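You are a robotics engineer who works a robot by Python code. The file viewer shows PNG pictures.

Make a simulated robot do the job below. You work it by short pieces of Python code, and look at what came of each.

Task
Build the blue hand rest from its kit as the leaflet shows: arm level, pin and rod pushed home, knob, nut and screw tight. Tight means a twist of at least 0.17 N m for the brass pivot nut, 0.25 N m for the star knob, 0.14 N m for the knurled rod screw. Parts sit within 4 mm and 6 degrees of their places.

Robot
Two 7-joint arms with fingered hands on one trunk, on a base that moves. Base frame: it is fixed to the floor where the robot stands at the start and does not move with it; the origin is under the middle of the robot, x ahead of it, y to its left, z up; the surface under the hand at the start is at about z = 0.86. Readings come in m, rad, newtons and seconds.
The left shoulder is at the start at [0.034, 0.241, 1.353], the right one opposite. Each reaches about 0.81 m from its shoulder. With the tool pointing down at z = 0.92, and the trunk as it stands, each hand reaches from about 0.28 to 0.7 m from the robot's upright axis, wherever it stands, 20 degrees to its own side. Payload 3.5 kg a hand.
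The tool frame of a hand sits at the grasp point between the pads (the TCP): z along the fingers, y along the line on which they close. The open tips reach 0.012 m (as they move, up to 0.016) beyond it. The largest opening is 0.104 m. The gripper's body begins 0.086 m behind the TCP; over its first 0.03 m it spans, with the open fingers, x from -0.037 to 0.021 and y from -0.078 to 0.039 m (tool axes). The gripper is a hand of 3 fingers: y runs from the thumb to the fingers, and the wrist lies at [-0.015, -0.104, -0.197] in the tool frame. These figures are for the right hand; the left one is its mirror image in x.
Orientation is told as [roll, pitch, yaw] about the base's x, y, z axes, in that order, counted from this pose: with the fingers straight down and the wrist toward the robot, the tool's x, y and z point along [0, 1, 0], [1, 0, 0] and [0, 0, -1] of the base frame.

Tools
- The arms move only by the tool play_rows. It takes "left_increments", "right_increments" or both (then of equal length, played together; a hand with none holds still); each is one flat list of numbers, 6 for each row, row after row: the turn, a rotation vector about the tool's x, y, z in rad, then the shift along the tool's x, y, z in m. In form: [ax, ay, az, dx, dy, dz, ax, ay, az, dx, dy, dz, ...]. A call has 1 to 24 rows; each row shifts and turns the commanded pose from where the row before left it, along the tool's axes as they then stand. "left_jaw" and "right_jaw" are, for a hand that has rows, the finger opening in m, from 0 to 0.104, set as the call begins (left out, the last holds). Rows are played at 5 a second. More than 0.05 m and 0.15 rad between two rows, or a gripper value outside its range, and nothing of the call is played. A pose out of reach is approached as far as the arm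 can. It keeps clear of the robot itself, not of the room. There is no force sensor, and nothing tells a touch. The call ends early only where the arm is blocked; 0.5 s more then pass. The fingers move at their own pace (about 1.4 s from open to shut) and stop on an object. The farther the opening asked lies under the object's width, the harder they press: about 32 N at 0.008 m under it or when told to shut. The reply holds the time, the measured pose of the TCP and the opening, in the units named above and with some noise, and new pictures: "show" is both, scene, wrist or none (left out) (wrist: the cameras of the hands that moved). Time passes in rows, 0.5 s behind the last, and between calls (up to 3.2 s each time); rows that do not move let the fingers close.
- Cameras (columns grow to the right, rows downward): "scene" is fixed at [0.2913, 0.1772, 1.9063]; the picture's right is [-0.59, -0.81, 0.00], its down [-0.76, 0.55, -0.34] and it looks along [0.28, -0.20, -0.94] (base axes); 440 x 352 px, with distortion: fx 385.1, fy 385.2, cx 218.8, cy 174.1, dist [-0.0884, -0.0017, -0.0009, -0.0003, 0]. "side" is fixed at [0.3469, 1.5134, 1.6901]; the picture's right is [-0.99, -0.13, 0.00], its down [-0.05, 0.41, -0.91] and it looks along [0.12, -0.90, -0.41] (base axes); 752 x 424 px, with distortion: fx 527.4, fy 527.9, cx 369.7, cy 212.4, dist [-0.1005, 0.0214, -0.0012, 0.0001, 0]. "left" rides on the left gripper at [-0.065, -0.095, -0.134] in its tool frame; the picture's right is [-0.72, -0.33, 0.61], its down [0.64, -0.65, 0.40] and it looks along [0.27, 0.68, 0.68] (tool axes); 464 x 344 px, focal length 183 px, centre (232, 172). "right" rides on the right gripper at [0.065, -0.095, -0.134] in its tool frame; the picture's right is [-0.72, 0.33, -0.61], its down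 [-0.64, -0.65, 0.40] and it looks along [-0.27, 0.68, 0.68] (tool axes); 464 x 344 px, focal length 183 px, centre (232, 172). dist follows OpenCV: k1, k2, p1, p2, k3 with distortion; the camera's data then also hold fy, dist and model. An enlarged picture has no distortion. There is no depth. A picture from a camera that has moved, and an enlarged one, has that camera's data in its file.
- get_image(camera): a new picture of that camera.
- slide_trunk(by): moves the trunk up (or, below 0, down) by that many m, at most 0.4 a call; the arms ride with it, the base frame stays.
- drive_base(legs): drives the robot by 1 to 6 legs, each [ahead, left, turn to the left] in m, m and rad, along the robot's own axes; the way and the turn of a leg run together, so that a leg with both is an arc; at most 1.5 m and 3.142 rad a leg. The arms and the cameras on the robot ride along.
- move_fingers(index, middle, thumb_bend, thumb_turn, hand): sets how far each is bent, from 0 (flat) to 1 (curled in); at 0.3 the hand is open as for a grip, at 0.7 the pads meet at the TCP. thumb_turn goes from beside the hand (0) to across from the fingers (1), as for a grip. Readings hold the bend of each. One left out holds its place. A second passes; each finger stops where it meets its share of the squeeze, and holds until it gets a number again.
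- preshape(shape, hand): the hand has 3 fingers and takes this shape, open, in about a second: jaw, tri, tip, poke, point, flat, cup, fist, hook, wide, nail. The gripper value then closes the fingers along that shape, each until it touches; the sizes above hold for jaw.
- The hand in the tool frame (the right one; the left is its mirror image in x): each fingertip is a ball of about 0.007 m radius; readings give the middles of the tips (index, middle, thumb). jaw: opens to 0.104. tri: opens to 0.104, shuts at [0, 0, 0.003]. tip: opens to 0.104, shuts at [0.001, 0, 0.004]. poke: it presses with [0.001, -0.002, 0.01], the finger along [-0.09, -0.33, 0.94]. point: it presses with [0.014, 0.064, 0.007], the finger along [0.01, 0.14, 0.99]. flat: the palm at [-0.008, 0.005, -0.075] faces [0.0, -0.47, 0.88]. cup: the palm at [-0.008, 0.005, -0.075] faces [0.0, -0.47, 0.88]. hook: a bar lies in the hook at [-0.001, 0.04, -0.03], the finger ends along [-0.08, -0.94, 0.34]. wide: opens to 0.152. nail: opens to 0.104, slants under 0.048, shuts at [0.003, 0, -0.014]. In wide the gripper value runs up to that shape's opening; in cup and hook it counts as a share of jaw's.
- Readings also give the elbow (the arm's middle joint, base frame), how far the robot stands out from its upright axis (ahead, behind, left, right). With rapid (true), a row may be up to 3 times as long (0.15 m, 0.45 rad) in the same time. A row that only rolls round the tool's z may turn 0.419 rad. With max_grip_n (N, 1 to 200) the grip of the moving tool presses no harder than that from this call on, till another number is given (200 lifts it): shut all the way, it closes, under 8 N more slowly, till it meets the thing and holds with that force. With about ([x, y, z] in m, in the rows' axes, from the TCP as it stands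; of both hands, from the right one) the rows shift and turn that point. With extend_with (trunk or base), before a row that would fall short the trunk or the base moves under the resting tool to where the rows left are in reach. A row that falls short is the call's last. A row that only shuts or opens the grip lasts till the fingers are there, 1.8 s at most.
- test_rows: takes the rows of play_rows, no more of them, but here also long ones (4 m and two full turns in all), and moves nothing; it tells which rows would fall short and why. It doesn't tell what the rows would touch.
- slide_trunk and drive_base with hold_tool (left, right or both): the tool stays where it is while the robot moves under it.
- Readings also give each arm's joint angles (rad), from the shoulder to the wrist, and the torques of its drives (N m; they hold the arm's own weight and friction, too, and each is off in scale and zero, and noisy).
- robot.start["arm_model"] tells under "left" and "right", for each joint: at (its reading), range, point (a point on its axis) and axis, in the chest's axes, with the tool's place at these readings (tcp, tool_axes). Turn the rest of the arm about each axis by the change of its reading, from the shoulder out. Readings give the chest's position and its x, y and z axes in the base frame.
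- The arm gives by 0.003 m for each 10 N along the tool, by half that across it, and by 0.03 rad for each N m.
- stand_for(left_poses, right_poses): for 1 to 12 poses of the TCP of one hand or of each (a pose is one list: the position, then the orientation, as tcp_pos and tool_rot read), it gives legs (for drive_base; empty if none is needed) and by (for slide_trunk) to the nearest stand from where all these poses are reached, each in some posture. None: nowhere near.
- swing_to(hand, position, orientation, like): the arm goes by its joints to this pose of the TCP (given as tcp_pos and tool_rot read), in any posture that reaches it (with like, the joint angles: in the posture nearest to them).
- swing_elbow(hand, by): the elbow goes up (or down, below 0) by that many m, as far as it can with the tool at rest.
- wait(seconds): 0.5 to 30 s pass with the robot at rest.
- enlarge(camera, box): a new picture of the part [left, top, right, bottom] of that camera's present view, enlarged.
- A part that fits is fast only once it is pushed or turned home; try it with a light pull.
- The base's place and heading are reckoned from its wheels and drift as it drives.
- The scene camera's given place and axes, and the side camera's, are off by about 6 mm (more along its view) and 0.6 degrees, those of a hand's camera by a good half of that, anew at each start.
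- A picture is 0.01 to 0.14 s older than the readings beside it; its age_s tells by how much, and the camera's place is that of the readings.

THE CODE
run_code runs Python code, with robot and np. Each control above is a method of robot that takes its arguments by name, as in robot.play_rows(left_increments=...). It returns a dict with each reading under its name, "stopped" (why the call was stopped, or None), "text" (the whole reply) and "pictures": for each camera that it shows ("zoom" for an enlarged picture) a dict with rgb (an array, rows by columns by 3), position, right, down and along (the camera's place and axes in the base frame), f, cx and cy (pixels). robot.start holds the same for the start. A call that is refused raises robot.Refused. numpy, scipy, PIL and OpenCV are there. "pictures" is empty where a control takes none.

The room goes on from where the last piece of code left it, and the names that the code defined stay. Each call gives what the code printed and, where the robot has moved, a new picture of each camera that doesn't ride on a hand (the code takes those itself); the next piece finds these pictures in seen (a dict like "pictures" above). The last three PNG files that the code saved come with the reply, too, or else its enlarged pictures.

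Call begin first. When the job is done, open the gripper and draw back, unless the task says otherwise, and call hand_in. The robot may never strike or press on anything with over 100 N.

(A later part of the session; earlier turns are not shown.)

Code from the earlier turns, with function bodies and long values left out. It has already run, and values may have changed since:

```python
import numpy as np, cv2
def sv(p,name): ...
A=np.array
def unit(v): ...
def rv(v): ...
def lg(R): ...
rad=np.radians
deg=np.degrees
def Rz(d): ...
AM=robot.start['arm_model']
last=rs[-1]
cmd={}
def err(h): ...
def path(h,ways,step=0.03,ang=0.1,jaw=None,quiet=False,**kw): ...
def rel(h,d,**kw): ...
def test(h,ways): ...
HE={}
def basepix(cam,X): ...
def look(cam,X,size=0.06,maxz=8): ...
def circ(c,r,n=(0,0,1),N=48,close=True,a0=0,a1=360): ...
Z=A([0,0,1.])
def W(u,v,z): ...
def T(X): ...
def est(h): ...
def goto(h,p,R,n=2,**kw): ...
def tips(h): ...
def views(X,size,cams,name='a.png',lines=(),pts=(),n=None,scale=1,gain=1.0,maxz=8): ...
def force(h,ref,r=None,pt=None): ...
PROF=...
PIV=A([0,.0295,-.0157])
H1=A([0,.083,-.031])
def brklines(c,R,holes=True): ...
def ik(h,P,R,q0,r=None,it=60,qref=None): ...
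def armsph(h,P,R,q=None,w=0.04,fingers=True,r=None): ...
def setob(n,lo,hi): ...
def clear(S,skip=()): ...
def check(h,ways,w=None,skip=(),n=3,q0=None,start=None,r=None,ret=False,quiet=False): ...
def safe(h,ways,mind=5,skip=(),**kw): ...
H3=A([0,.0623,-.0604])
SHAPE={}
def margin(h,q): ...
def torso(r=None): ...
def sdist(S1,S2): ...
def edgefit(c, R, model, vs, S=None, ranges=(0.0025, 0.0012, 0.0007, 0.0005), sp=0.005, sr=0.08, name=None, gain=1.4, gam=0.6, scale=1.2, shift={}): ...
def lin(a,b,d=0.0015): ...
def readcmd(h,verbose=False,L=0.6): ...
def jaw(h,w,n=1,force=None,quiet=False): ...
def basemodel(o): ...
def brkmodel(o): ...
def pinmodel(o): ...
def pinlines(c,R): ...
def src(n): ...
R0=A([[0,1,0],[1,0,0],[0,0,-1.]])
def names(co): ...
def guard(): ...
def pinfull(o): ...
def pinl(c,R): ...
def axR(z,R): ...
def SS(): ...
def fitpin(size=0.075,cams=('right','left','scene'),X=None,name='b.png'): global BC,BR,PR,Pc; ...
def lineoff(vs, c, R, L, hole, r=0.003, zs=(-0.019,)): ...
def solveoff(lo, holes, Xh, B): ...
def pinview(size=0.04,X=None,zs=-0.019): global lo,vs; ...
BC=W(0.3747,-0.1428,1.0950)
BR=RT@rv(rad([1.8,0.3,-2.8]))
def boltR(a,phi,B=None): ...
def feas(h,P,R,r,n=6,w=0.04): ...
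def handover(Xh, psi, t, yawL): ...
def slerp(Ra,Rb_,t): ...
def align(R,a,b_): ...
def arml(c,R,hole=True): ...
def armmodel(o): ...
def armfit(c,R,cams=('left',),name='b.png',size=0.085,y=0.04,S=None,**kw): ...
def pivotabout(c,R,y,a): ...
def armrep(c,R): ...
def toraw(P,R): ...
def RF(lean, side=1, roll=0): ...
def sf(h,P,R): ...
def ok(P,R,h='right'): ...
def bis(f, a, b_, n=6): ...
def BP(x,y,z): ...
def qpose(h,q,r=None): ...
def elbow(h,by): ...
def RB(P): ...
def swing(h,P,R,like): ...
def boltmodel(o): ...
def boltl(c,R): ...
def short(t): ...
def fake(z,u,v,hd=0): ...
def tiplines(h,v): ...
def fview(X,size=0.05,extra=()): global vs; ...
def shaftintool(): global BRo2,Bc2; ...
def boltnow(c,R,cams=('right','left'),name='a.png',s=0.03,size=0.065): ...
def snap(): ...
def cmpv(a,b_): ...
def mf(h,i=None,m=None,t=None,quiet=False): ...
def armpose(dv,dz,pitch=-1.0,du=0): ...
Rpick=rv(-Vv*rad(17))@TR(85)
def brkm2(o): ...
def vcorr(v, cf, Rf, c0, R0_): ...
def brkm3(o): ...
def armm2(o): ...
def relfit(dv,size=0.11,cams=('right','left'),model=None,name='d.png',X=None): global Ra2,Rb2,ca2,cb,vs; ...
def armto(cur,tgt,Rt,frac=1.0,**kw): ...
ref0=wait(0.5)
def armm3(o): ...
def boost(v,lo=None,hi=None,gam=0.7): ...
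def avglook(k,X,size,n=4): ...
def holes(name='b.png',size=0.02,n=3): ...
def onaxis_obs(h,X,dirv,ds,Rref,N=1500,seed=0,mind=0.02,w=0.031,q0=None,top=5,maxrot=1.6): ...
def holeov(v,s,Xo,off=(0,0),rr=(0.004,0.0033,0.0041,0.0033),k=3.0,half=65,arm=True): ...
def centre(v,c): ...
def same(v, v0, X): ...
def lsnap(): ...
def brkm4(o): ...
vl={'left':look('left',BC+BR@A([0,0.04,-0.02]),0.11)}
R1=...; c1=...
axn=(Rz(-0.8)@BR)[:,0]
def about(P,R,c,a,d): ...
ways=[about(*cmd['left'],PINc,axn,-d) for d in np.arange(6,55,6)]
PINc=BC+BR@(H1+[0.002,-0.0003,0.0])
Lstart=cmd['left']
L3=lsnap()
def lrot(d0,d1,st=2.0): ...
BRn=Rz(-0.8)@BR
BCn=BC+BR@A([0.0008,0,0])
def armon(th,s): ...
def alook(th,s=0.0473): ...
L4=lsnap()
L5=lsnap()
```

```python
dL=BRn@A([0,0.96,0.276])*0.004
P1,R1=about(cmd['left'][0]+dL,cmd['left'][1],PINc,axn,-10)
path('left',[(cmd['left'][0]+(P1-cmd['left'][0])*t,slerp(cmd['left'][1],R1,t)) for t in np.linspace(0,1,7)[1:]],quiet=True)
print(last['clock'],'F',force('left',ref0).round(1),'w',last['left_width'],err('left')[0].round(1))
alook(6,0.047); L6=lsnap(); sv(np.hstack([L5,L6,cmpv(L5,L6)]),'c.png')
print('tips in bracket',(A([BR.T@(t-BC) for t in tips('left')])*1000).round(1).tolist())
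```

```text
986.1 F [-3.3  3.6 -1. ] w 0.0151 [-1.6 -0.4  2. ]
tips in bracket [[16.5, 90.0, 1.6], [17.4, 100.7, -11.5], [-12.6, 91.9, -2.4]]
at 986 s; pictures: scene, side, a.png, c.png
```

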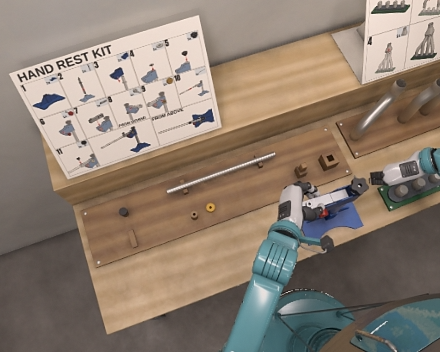

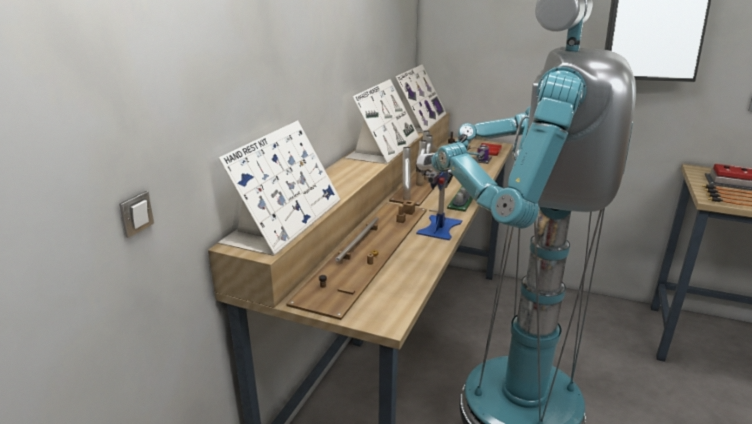

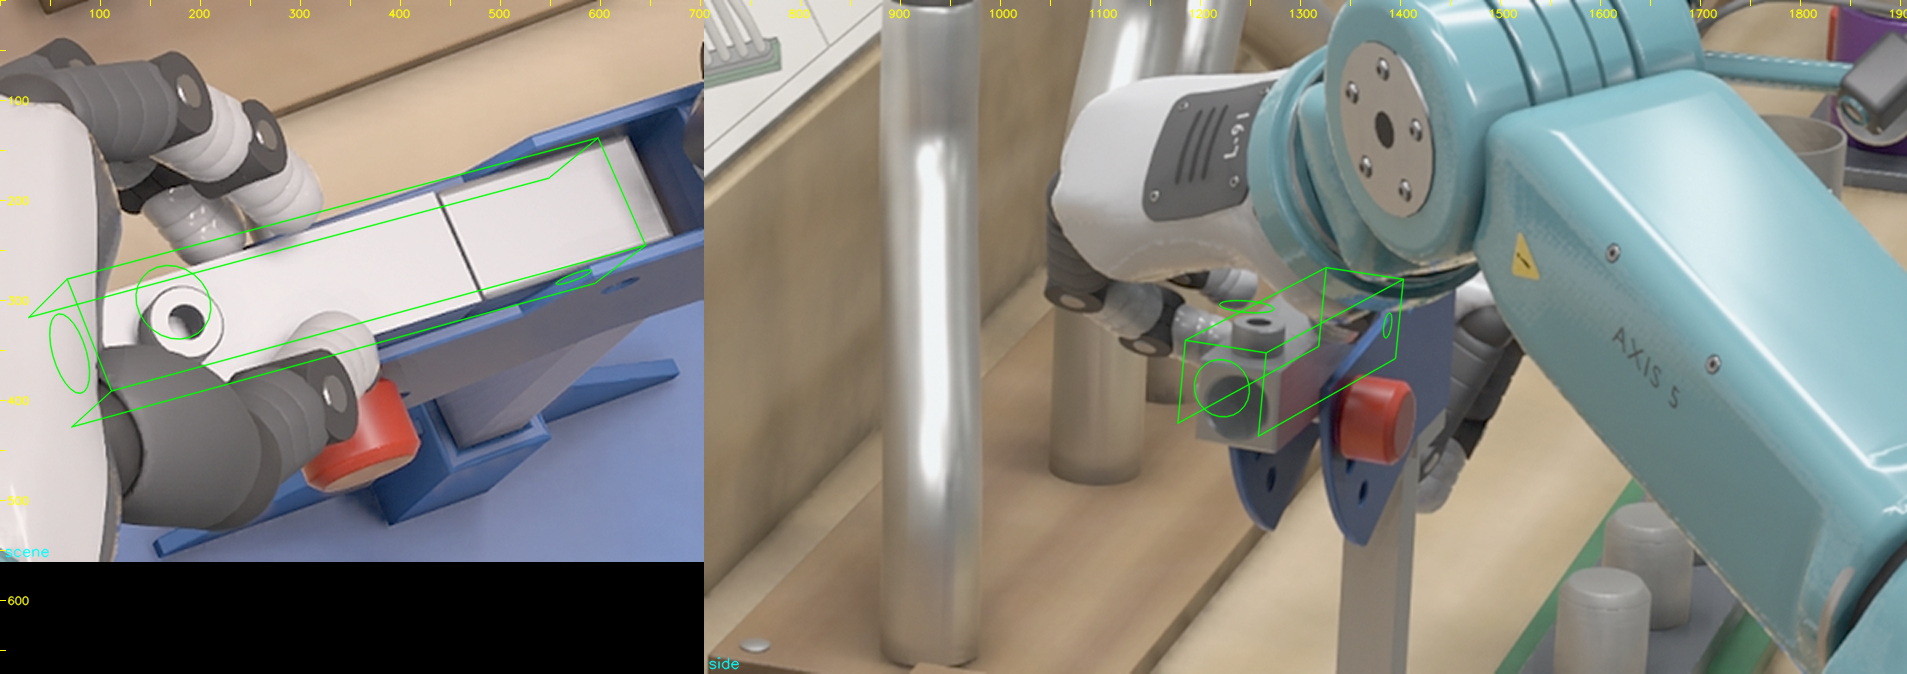

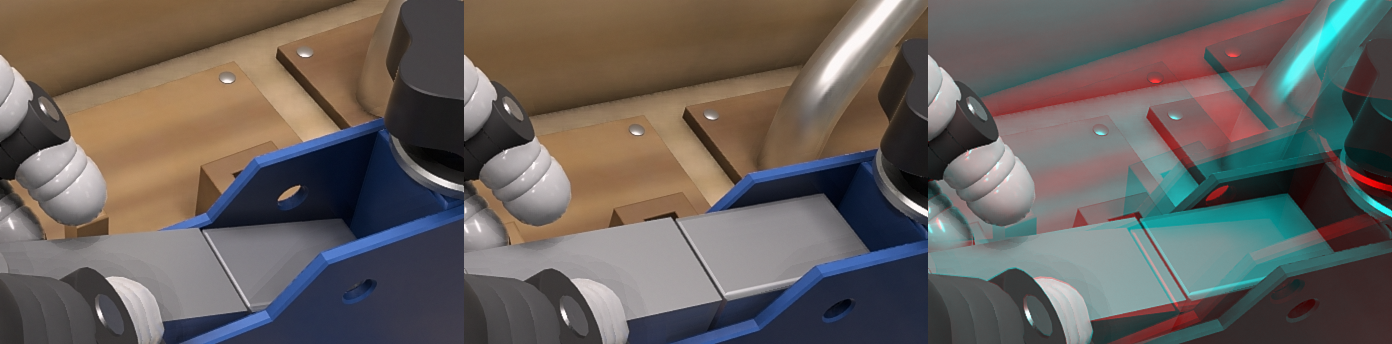

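```python
mf('left',i=0.73)
L7=lsnap(); sv(np.hstack([L6,L7,cmpv(L6,L7)]),'c.png')
BCn,BRn=BC,BR
alook(0,0.050)
print('tips in bracket',(A([BR.T@(t-BC) for t in tips('left')])*1000).round(1).tolist())
```

```text
left cmd off record by mm [-0.9 -0.7  2.4] deg [-0.2   0.04  0.05]
left {'index': 0.73} -> fingers 0.0012 [0.73, 0.63, 0.66, 1.0] [[-6.1, 0.2, -0.4], [9.4, 14.0, 5.6], [-2.5, -14.8, 4.3]]
tips in bracket [[2.5, 93.2, 4.2], [16.7, 98.6, -11.2], [-12.4, 92.0, -1.9]]
at 987 s; pictures: scene, side, c.png, a.png
```

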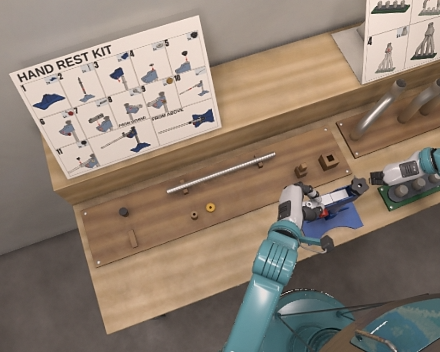

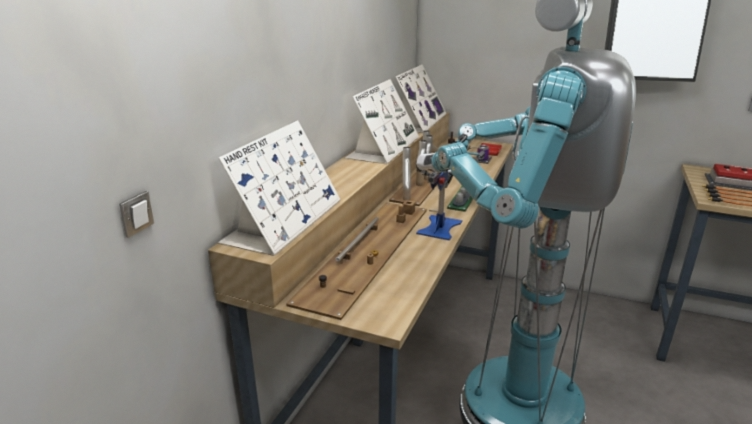

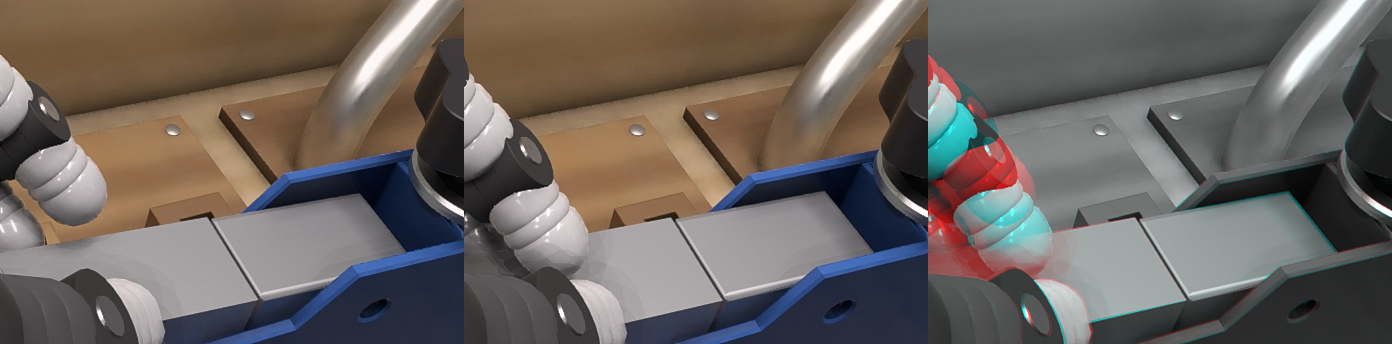

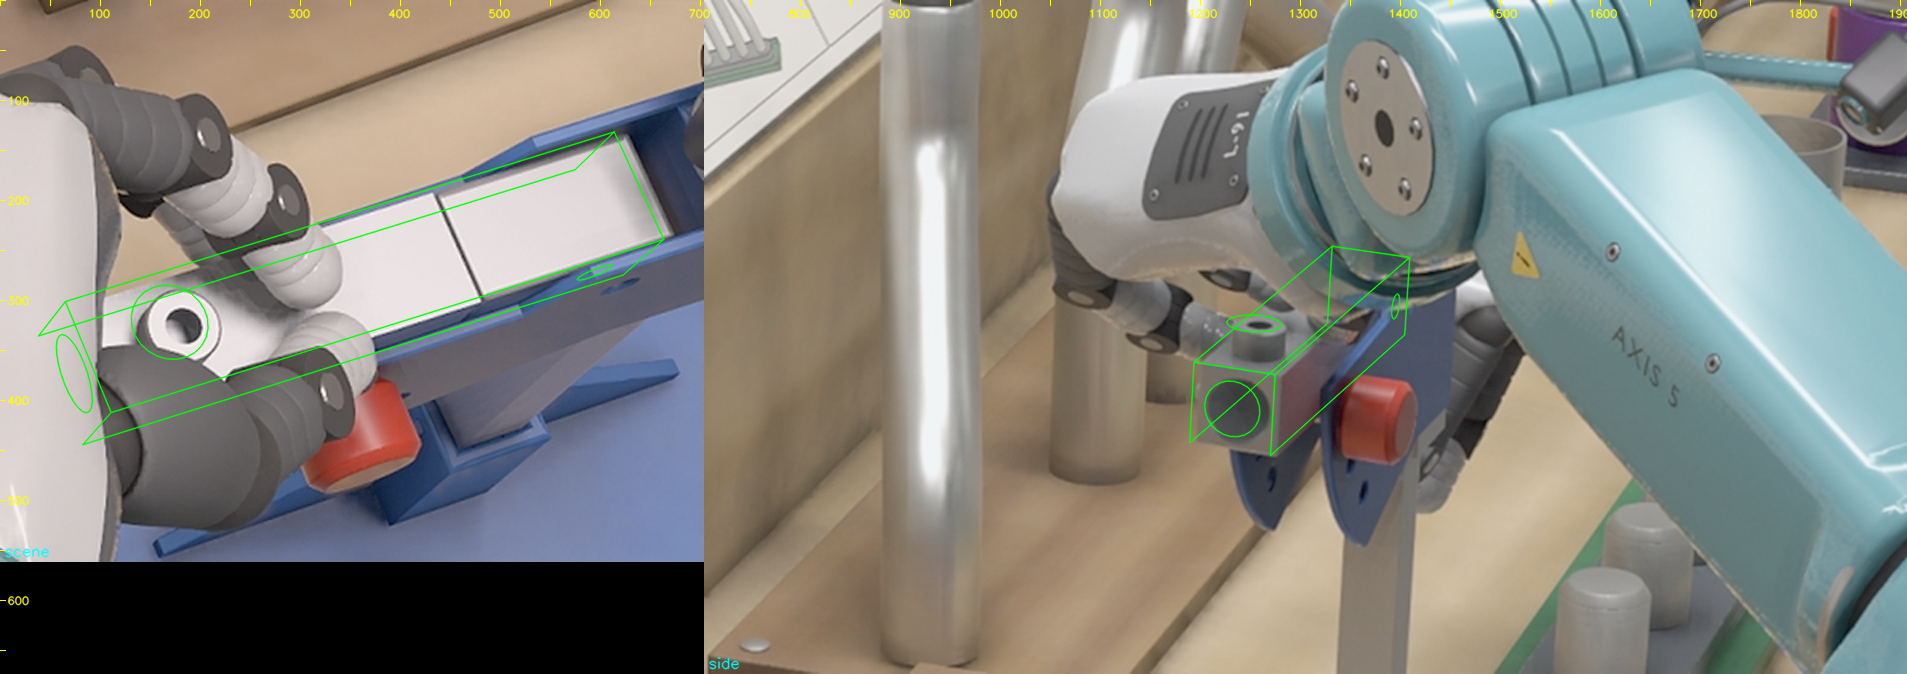

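```python
def Rlean(l,yaw=0,pitch=0): return BR@rv([0,0,rad(yaw)])@rv([0,rad(pitch),0])@rv([rad(l),0,0])@R0
Pg=BC+BR@A([0,0.060,-0.0065]); r=last
So=np.concatenate(list(armsph('left',*est('left'),A(last['left_joint angles']),0.016).values()))
q0=A(last['right_joint angles'])
for l in (10,20,30,40):
    for yaw in (0,15):
        R=Rlean(l,yaw); q,e=ik('right',Pg,R,q0,None,100); S=armsph('right',Pg,R,q,0.036)
        print(l,yaw,'e %.1f'%(e*1000),q.round(2),'margin %.2f'%margin('right',q),clear(S,('nose',))[:2],{k:round(sdist(S[k],So)*1000) for k in S},'torso',round(sdist(np.concatenate([S[k] for k in S if k!='upper']),torso())*1000))
print(T(Rlean(30)[:,2]))
def RF2(yaw,pitch=0): 
    R=np.stack([[-1,0,0],[0,0,-1],[0,-1,0]],1).astype(float); return BR@rv([0,0,rad(yaw)])@rv([rad(pitch),0,0])@R
Pb=BC+BR@A([0,0.1157,-0.0133])
for yaw in (-15,0,15,30,45):
    R=RF2(yaw); q,e=ik('left',Pb,R,A(last['left_joint angles']),None,150); S=armsph('left',Pb,R,q,0.03)
    print('F2',yaw,T(R[:,2]).round(2),'e %.1f'%(e*1000),q.round(2),'margin %.2f'%margin('left',q),clear(S,('nose',))[:2],'cam',T(Pb+R@HE['left'][0]).round(3))
print(AM['left']['range'])
```

```text
10 0 e 0.0 [ 0.14 -0.09 -0.55  2.07 -0.22 -1.58  0.61] margin 0.31 [(6, 'fingers', 'pinhead'), (12, 'fingers', 'knobtop')] {'palm': 55, 'flange': 88, 'cam': 18, 'fingers': 17, 'wrist': 85, 'fore': 96, 'upper': 284} torso -12
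10 15 e 0.0 [ 0.23  0.07 -0.57  2.07  0.09 -1.54  0.5 ] margin 0.44 [(9, 'fingers', 'brk'), (11, 'fingers', 'pinhead')] {'palm': 50, 'flange': 105, 'cam': 46, 'fingers': 11, 'wrist': 110, 'fore': 121, 'upper': 305} torso 42
20 0 e 0.0 [ 0.09 -0.01 -0.49  2.12 -0.04 -1.46  0.67] margin 0.39 [(6, 'fingers', 'knobtop'), (6, 'fingers', 'pinhead')] {'palm': 63, 'flange': 111, 'cam': 45, 'fingers': 17, 'wrist': 114, 'fore': 125, 'upper': 307} torso 3
20 15 e 0.0 [ 0.21  0.16 -0.52  2.07  0.29 -1.41  0.57] margin 0.44 [(6, 'fingers', 'knobtop'), (8, 'fingers', 'brk')] {'palm': 57, 'flange': 121, 'cam': 72, 'fingers': 11, 'wrist': 140, 'fore': 151, 'upper': 325} torso 62
30 0 e 0.0 [ 0.04  0.06 -0.42  2.13  0.14 -1.31  0.72] margin 0.39 [(-1, 'fingers', 'knobtop'), (6, 'fingers', 'brk')] {'palm': 69, 'flange': 122, 'cam': 72, 'fingers': 16, 'wrist': 142, 'fore': 153, 'upper': 328} torso 18
30 15 e 0.0 [ 0.18  0.24 -0.47  2.05  0.49 -1.25  0.61] margin 0.46 [(-1, 'fingers', 'knobtop'), (6, 'fingers', 'brk')] {'palm': 64, 'flange': 126, 'cam': 98, 'fingers': 11, 'wrist': 167, 'fore': 178, 'upper': 341} torso 82
40 0 e 0.0 [-0.01  0.12 -0.37  2.11  0.33 -1.13  0.75] margin 0.40 [(-6, 'fingers', 'knobtop'), (1, 'fingers', 'brk')] {'palm': 73, 'flange': 128, 'cam': 99, 'fingers': 16, 'wrist': 168, 'fore': 179, 'upper': 344} torso 33
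40 15 e 0.0 [ 0.16  0.32 -0.45  2.    0.7  -1.08  0.61] margin 0.52 [(-7, 'fingers', 'knobtop'), (2, 'fingers', 'brk')] {'palm': 68, 'flange': 130, 'cam': 125, 'fingers': 10, 'wrist': 189, 'fore': 197, 'upper': 354} torso 99
[ 0.0206  0.5265 -0.85  ]
F2 -15 [-0.31 -0.95 -0.03] e 0.0 [ 0.46  0.2  -0.34  1.39  1.23 -1.71  1.71] margin 0.29 [(14, 'fingers', 'pinhead'), (16, 'fingers', 'pintip')] cam [0.483 0.078 1.184]
F2 0 [-0.05 -1.   -0.03] e 0.0 [ 0.27  0.17 -0.23  1.64  1.1  -1.6   1.91] margin 0.40 [(11, 'fingers', 'pinhead'), (18, 'fingers', 'pintip')] cam [0.452 0.101 1.185]
F2 15 [ 0.21 -0.98 -0.03] e 0.0 [ 0.09  0.1  -0.16  1.85  0.92 -1.49  2.07] margin 0.50 [(9, 'fingers', 'pinhead'), (20, 'fingers', 'pintip')] cam [0.416 0.115 1.186]
F2 30 [ 0.46 -0.89 -0.03] e 0.0 [-0.07 -0.05 -0.12  2.01  0.67 -1.39  2.19] margin 0.36 [(8, 'fingers', 'pinhead'), (20, 'fingers', 'pintip')] cam [0.377 0.119 1.186]
F2 45 [ 0.67 -0.74 -0.03] e 0.0 [-0.23 -0.24 -0.12  2.11  0.4  -1.26  2.26] margin 0.16 [(8, 'fingers', 'pinhead'), (18, 'fingers', 'pintip')] cam [0.339 0.113 1.186]
[[-1.15192, 2.96706], [-0.40143, 2.56563], [-2.56563, 2.56563], [0.03491, 2.51327], [-2.86234, 2.86234], [-2.00713, 2.00713], [-3.00197, 3.00197]]
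at 987 s; pictures: none, as the robot has not moved
```

```python
Rg=Rlean(18,4); Pg=BC+BR@A([0,0.0625,-0.0065])
Pa=Pg+Z*0.045
ways=[(W(.405,-.29,1.08),Rpick),(W(.39,-.24,1.17),slerp(Rpick,Rg,0.6)),(W(.38,-.13,1.17),Rg),(Pa+Z*0.02,Rg),(Pa,Rg)]
safe('right',ways,mind=10,jaw=0.036,step=0.03,ang=0.1)
L8=lsnap(); sv(np.hstack([L7,L8,cmpv(L7,L8)]),'c.png')
vs=views(BC+BR@A([0,0.06,-0.005]),0.10,('right','left'),'a.png',lines=brklines(BC,BR),scale=2,gain=1.5)
```

```text
clear [(24, ('arm', 'other arm'), '25/25'), (31, ('fingers', 'knobtop'), '22/25'), (36, ('fingers', 'brk'), '25/25')] ik err 0.0 q [ 0.43  0.27 -0.75  2.18  0.21 -1.6   1.03]
right t 993.4 p [ 0.347  -0.1761  1.1354] rpy [ 19.9   0.7 -13.7] err mm [ 3.1 -0.4 -0.1] deg [0.24 0.43 0.16] w 0.0365 q [ 0.44  0.26 -0.74  2.16  0.22 -1.61  1.02]
at 993 s; pictures: scene, side, c.png, a.png
```

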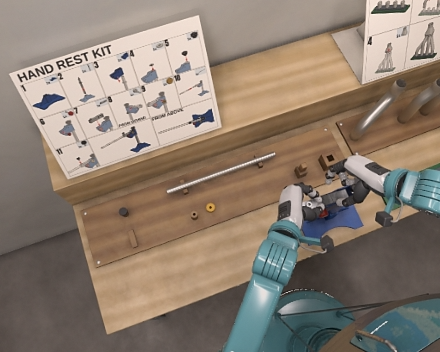

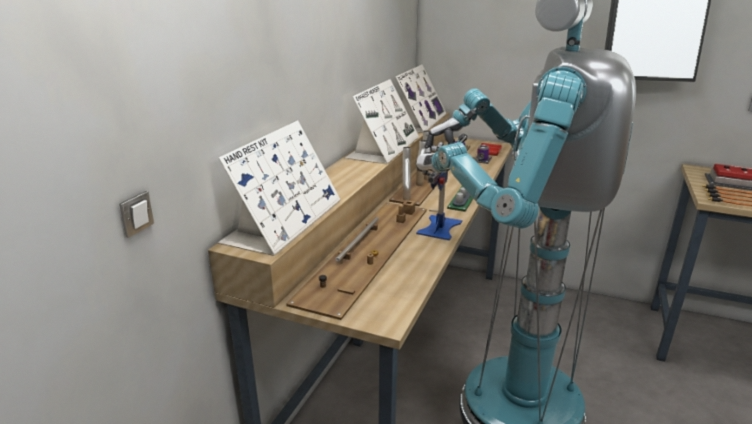

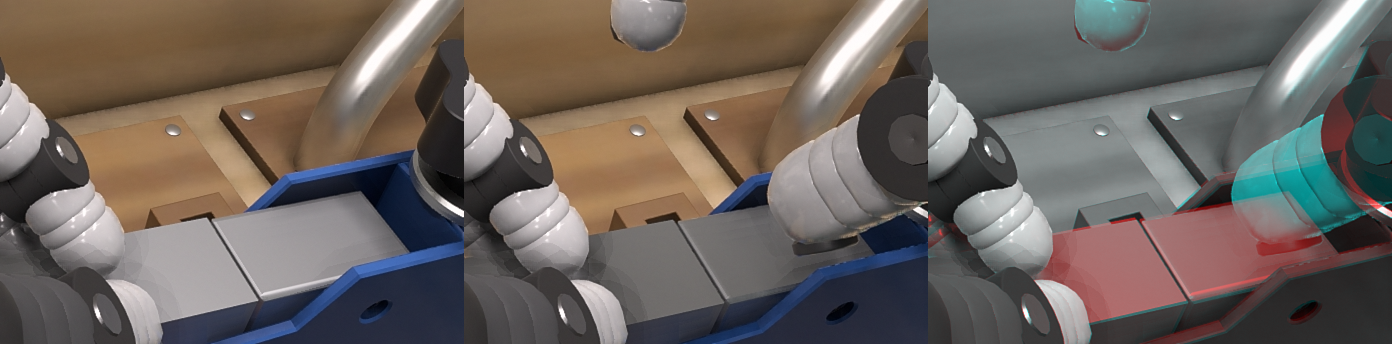

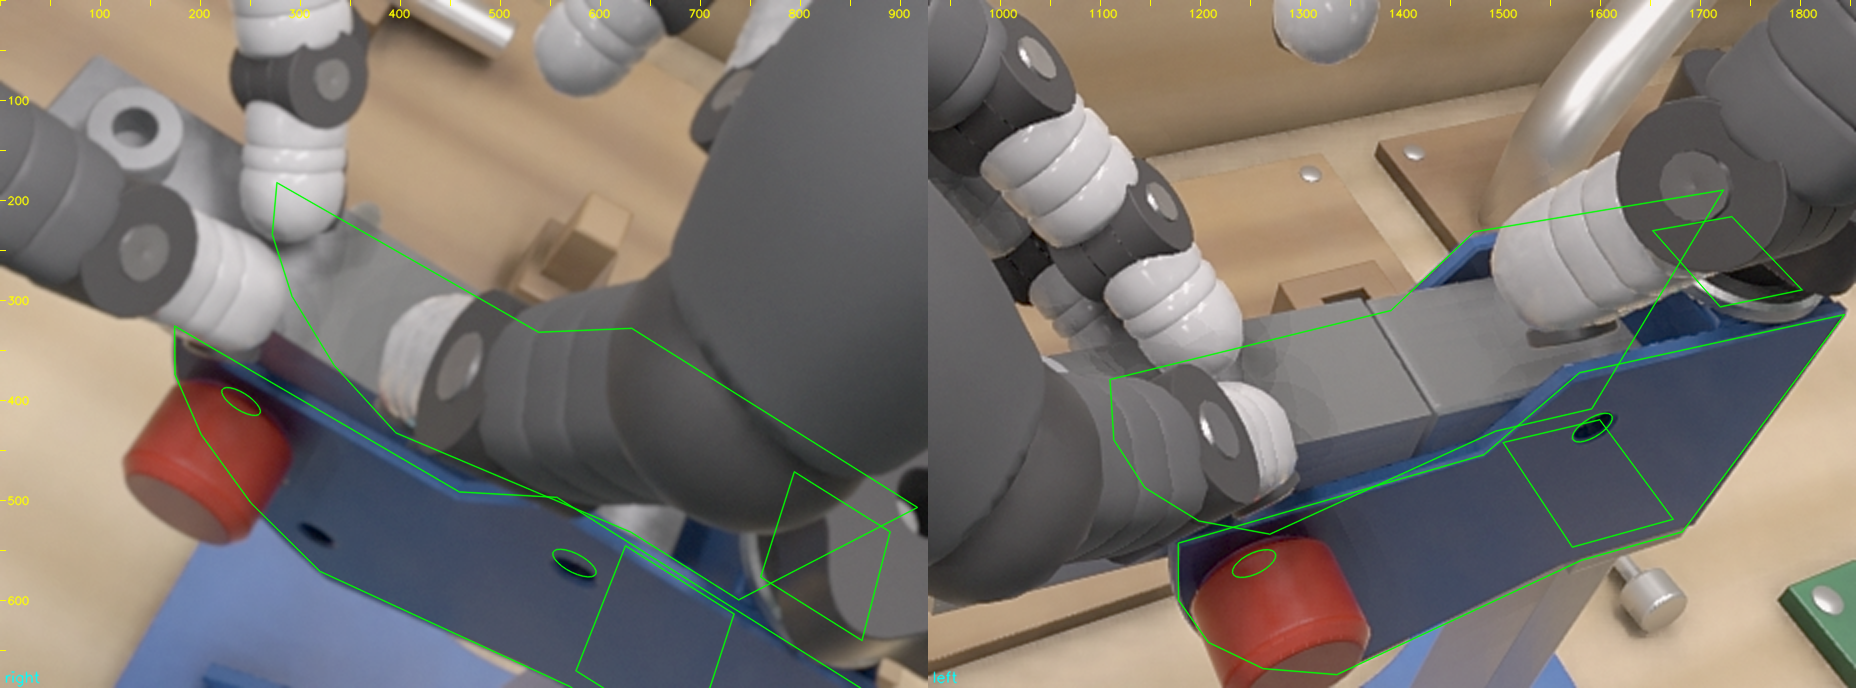

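```python
readcmd('right',True)
rel('left',A([0,0,-0.001]),quiet=True)
goto('right',Pg+Z*0.012,Rg,step=0.012)
L9=lsnap(); sv(np.hstack([L8,L9,cmpv(L8,L9)]),'c.png')
print('tips in bracket',(A([BR.T@(t-BC) for t in tips('right')])*1000).round(1).tolist())
c_,R_=armon(-6,0.052)
vs=views(BC+BR@A([0,0.065,-0.005]),0.08,('right','left','scene'),'a.png',lines=arml(c_,R_),scale=1.4,gain=1.5)
```

```text
right cmd off record by mm [ 2.3  0.2 -0.1] deg [ 0.04  0.3  -0.15]
right at [ 0.3775 -0.081   1.1023] off mm [-0.2 -0.8 -0.1] deg [ 0.03 -0.02  0.06] q [ 0.37  0.3  -0.78  2.13  0.18 -1.49  1.03]
tips in bracket [[24.1, 65.6, 1.7], [-2.6, 39.9, 48.1], [-25.9, 61.2, 2.5]]
at 995 s; pictures: scene, side, c.png, a.png
```

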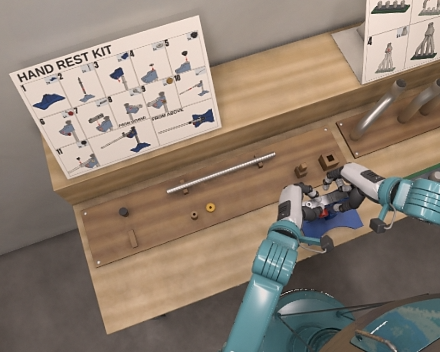

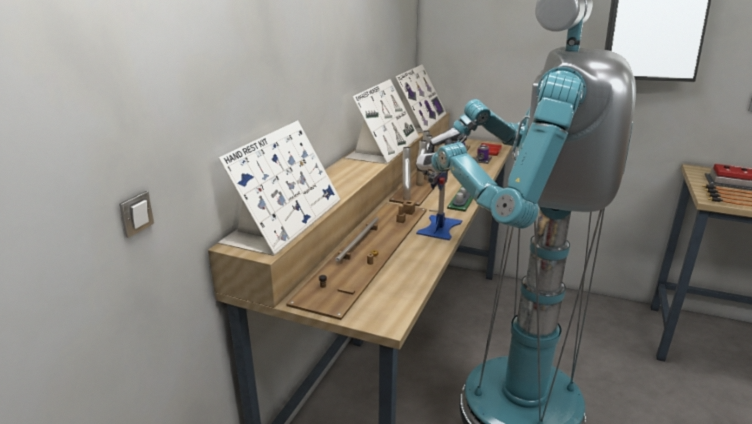

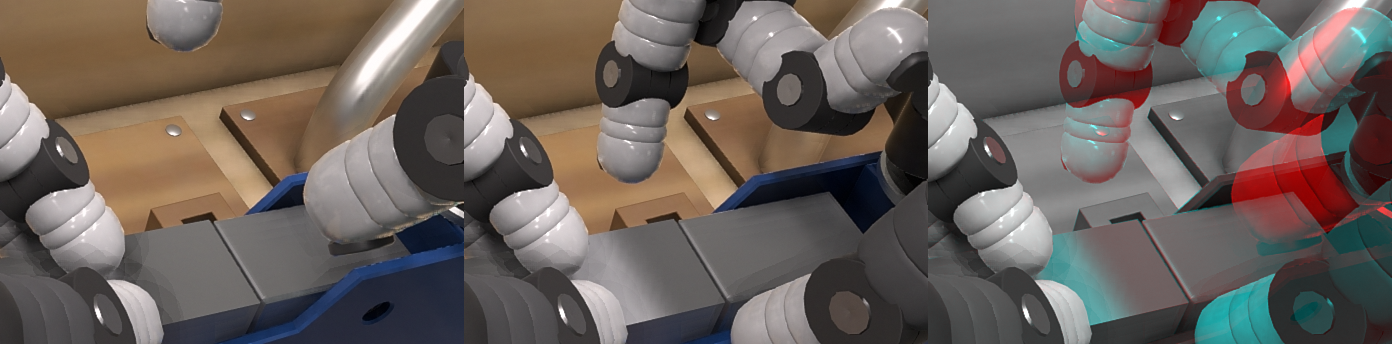

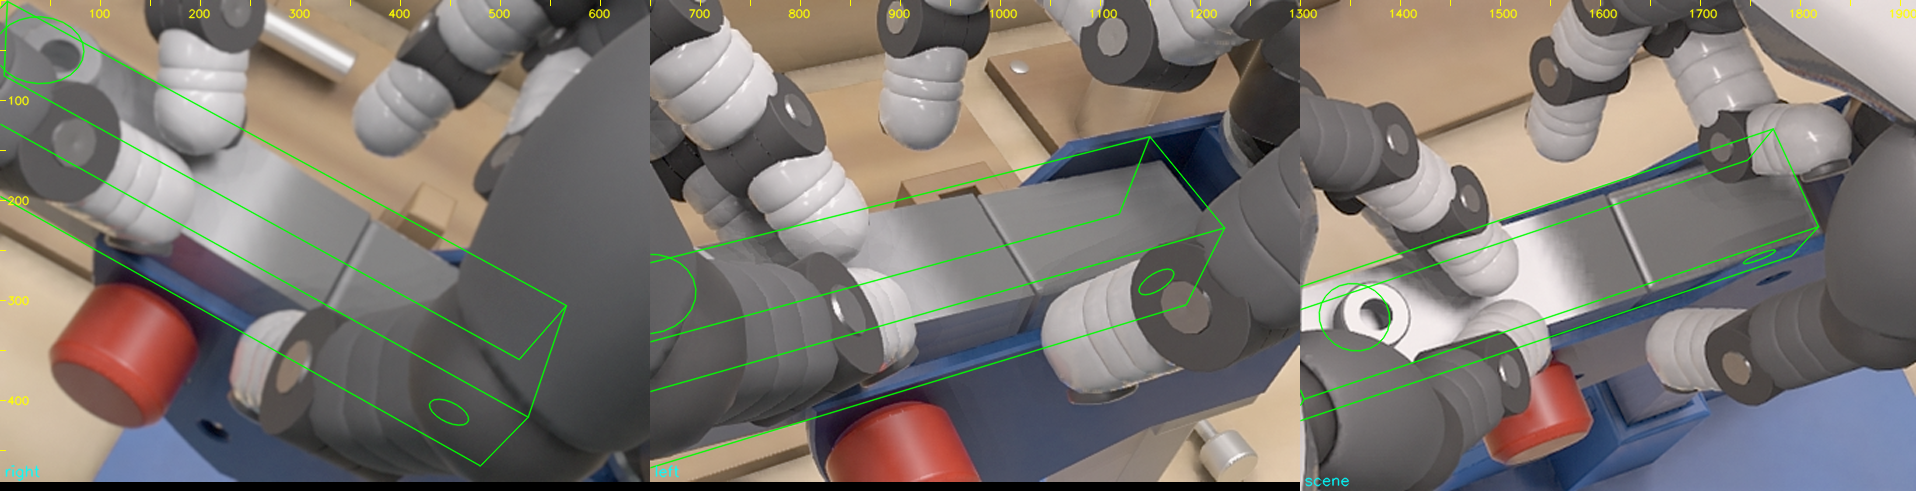

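```python
rel('left',A([0,0,-0.0012]),quiet=True)
print(last['left_width'],force('left',ref0).round(1))
goto('right',Pg+BR@A([0.001,0,0.0005]),Rg,step=0.006)
print('tips in bracket',(A([BR.T@(t-BC) for t in tips('right')])*1000).round(1).tolist())
c_,R_=armon(-4,0.052)
vs=views(BC+BR@A([0,0.065,-0.005]),0.07,('right','left','scene'),'a.png',lines=arml(c_,R_),pts=[tips('right')[0],tips('right')[2]],scale=1.4,gain=1.5)
```

```text
0.0007 [-0.4  0.5 -5.8]
right at [ 0.3788 -0.0805  1.0915] off mm [ 0.1 -0.3  0.6] deg [-0.05  0.08  0.15] q [ 0.36  0.3  -0.78  2.1   0.17 -1.45  1.02]
tips in bracket [[25.4, 65.8, -9.2], [-1.2, 40.2, 37.3], [-24.6, 61.4, -8.2]]
at 997 s; pictures: scene, side, a.png
```

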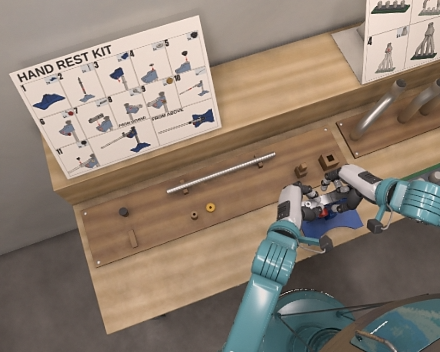

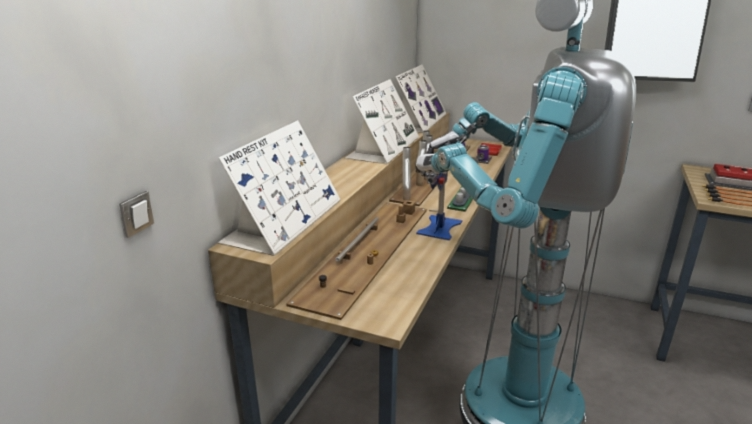

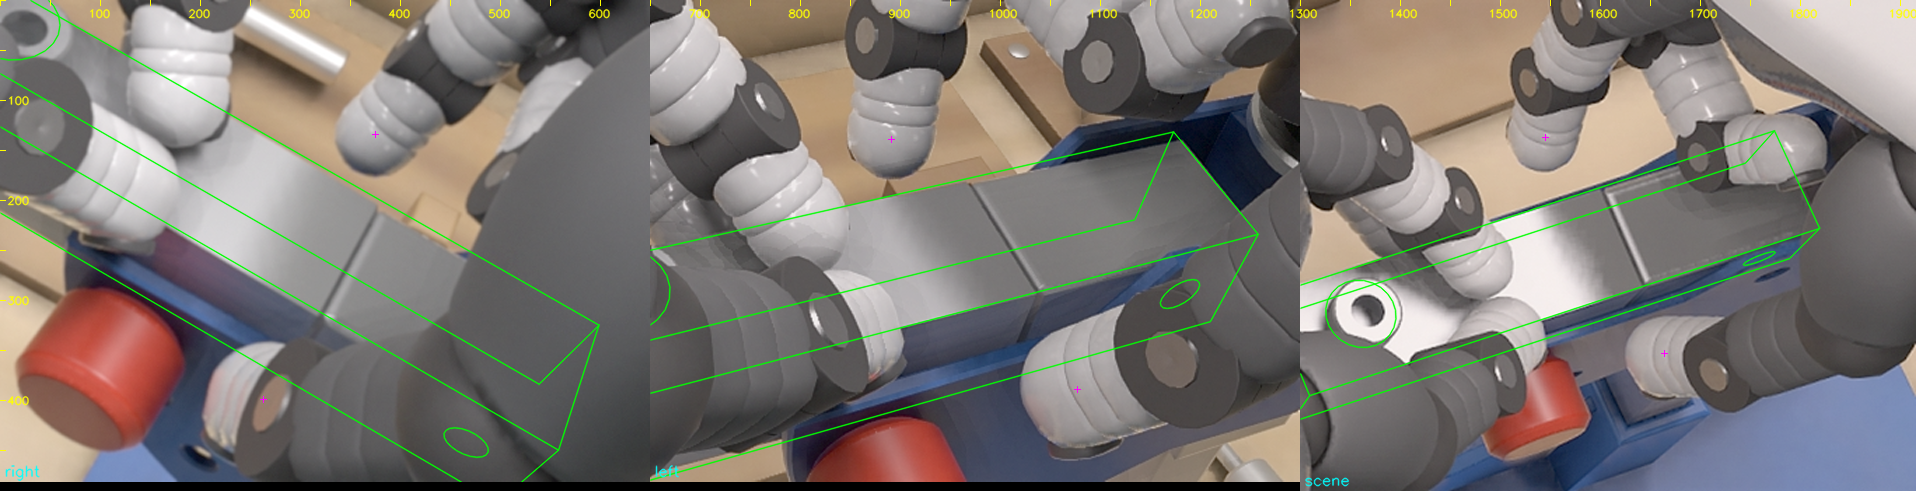

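```python
rel('left',A([0,0,-0.0013]),quiet=True)
rel('right',A([0,0,-0.0008]),quiet=True)
jaw('right',0.024,force=20); jaw('right',0.020)
print(last['right_bend'],last['right_width'],(A(last['right_fingertips'])*1000).round(1).tolist())
c_,R_=armon(-6,0.052)
vs=views(BC+BR@A([0,0.065,-0.005]),0.07,('right','left','scene'),'a.png',lines=arml(c_,R_),pts=[tips('right')[0],tips('right')[2]],scale=1.4,gain=1.5)
print('tips in bracket',(A([BR.T@(t-BC) for t in tips('right')])*1000).round(1).tolist())
```

```text
right tip w 0.0245 tips [[1.0, 16.0, 2.1], [-8.7, -3.6, -51.2], [-0.5, -16.8, 2.0]] [0.65, 0.96, 0.6, 1.0]
right tip w 0.022 tips [[-0.9, 13.9, 2.8], [-8.1, -3.2, -58.0], [-0.5, -16.8, 2.0]] [0.65, 1.0, 0.61, 1.0]
right cmd off record by mm [0.5 1.2 0.4] deg [ 0.01 -0.01 -0.02]
[0.65, 1.0, 0.61, 1.0] 0.022 [[-0.9, 13.9, 2.8], [-8.1, -3.2, -58.0], [-0.5, -16.8, 2.0]]
tips in bracket [[15.2, 64.0, -9.5], [-0.1, 37.2, 46.1], [-15.4, 61.9, -8.6]]
at 1001 s; pictures: scene, side, a.png
```

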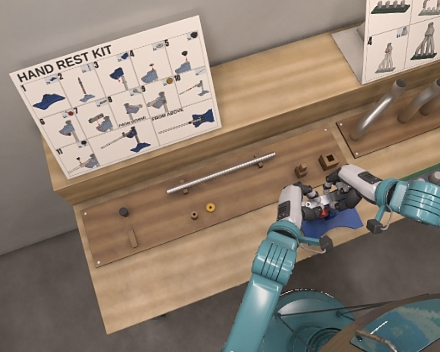

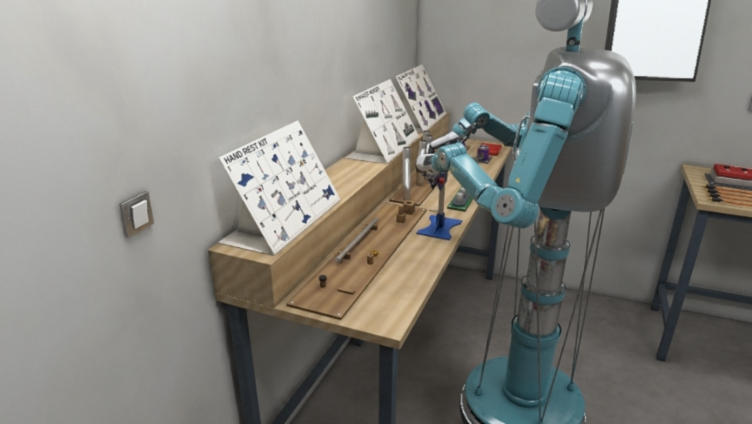

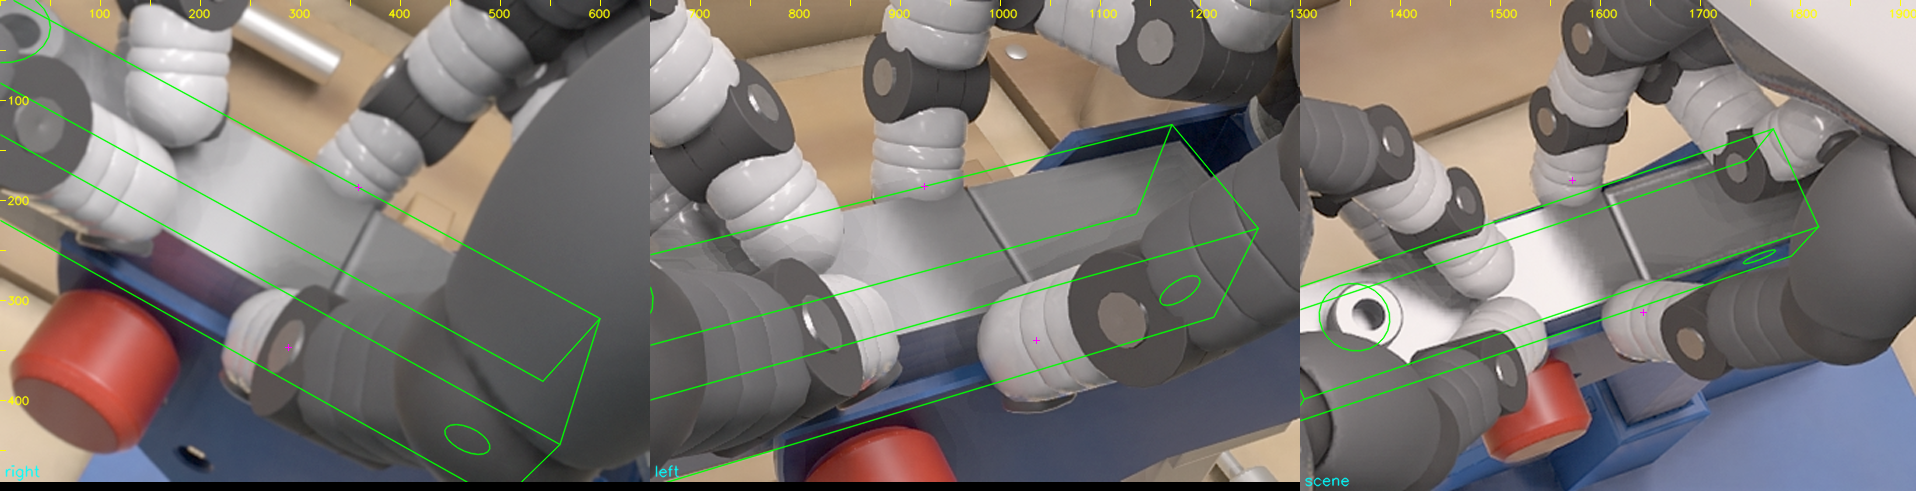

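```python
mf('right',t=0.625)
def rsnap(): return robot.enlarge(camera='right',box=RBX)['pictures']['zoom']['rgb'].copy()
uvr,_,_=basepix('right',BC+BR@A([0,0.075,-0.008])); RBX=[int(uvr[0])-58,int(uvr[1])-43,int(uvr[0])+58,int(uvr[1])+43]
Ra_=rsnap(); La=lsnap()
mf('left',m=0.56,t=0.56)
Rb3=rsnap(); Lb=lsnap()
sv(np.vstack([np.hstack([Ra_,Rb3,cmpv(Ra_,Rb3)]),np.hstack([La,Lb,cmpv(La,Lb)])]),'c.png')
print(last['right_width'],last['right_bend'])
```

```text
right cmd off record by mm [-0.2 -1.  -0.6] deg [-0.    0.03  0.01]
right {'thumb_bend': 0.625} -> fingers 0.0178 [0.66, 1.0, 0.59, 1.0] [[0.7, 12.8, 1.9], [-7.3, -2.6, -59.4], [-0.2, -19.7, 2.4]]
left {'middle': 0.56, 'thumb_bend': 0.56} -> fingers 0.0137 [0.73, 0.56, 0.55, 1.0] [[-6.3, -0.3, -1.1], [11.6, 25.6, 4.4], [0.2, -28.7, 3.3]]
0.0172 [0.65, 1.0, 0.63, 1.0]
at 1003 s; pictures: scene, side, c.png
```

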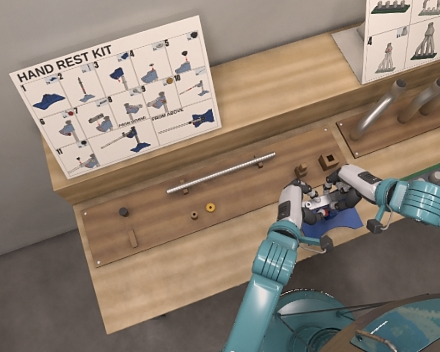

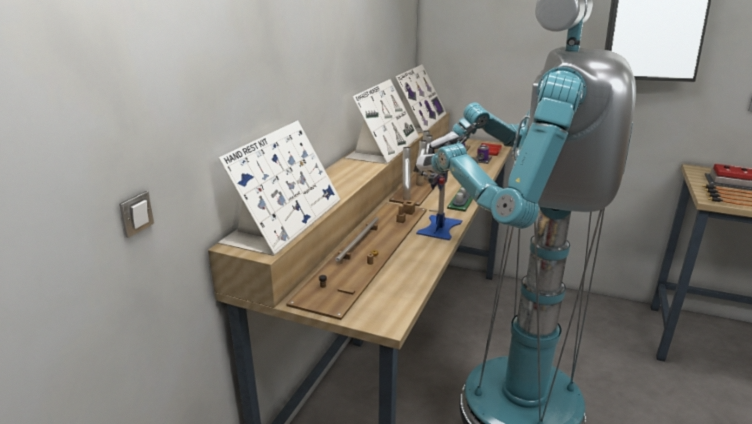

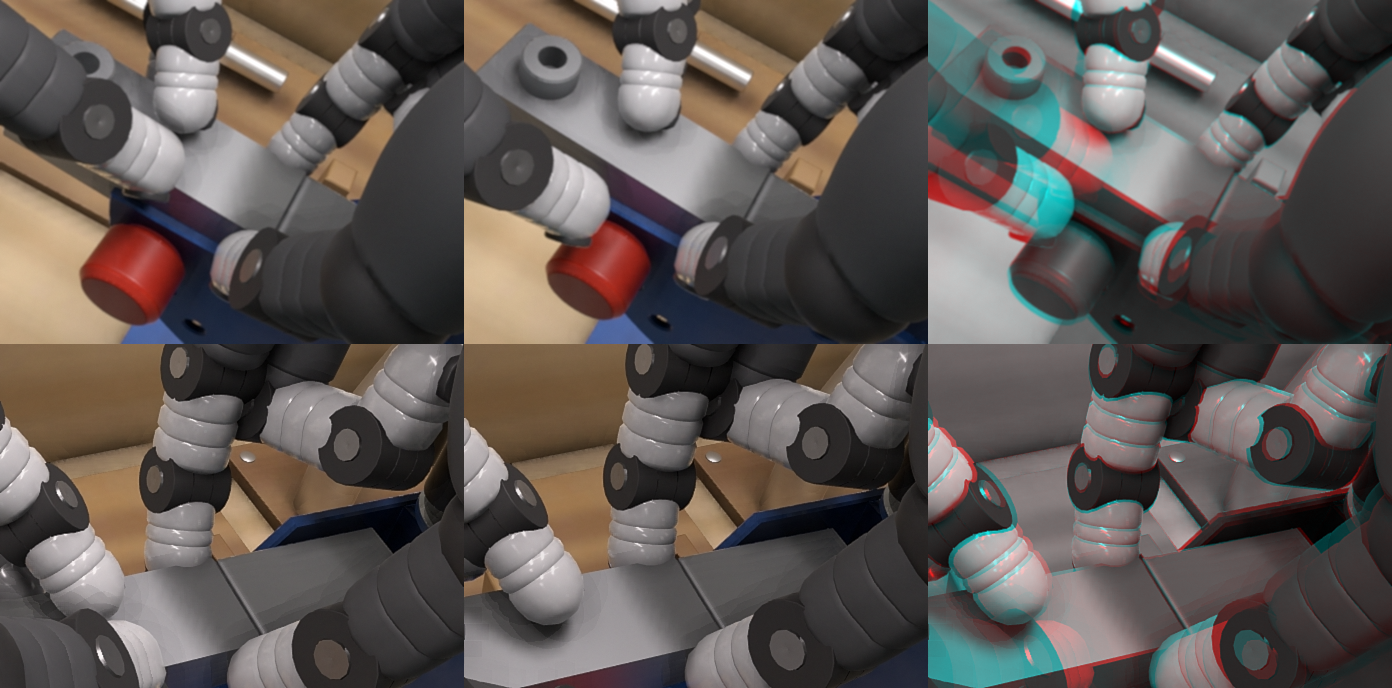

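```python
rel('left',A([0,0,0.004]),quiet=True)
Rc3=rsnap()
sv(np.hstack([Rb3,Rc3,cmpv(Rb3,Rc3)]),'c.png'); print(last['right_width'],last['right_bend'])
c_,R_=armon(-3,0.052)
RF=RF if callable(RF) else RF
Rf2=RF2(3,-3); Pb=c_+R_@A([0,0.0862,0.00375])-Rf2[:,2]*0.003
P0_,R0_=cmd['left']
waysF=[(P0_+BR@A([0,0.02,0.03]),R0_),(Pb+BR@A([0,0.055,0.03]),slerp(R0_,Rf2,0.5)),(Pb-Rf2[:,2]*0.05,Rf2),(Pb-Rf2[:,2]*0.03,Rf2)]
setob('armover',T(BC)+A([-0.008,0.095,-0.028]),T(BC)+A([0.018,0.133,0.003]))
SHAPE['left']='tip'
print(test('left',waysF)[:100]); check('left',waysF,w=0.045,n=5)
SHAPE['left']=None
```

```text
0.0172 [0.65, 1.0, 0.63, 1.0]
every row is in reach
left fingertips at the last pose, as now bent (base frame): [[0.377, -0.092, 1
clear [(11, ('fingers', 'armover'), '1/19'), (19, ('arm', 'other arm'), '1/19'), (22, ('fingers', 'nose'), '1/19'), (26, ('fingers', 'pinhead'), '1/19'), (35, ('fingers', 'pintip'), '1/19')] ik err 0.0 q [ 0.24  0.35 -0.28  1.65  1.3  -1.46  1.9 ]
at 1004 s; pictures: scene, side, c.png
```

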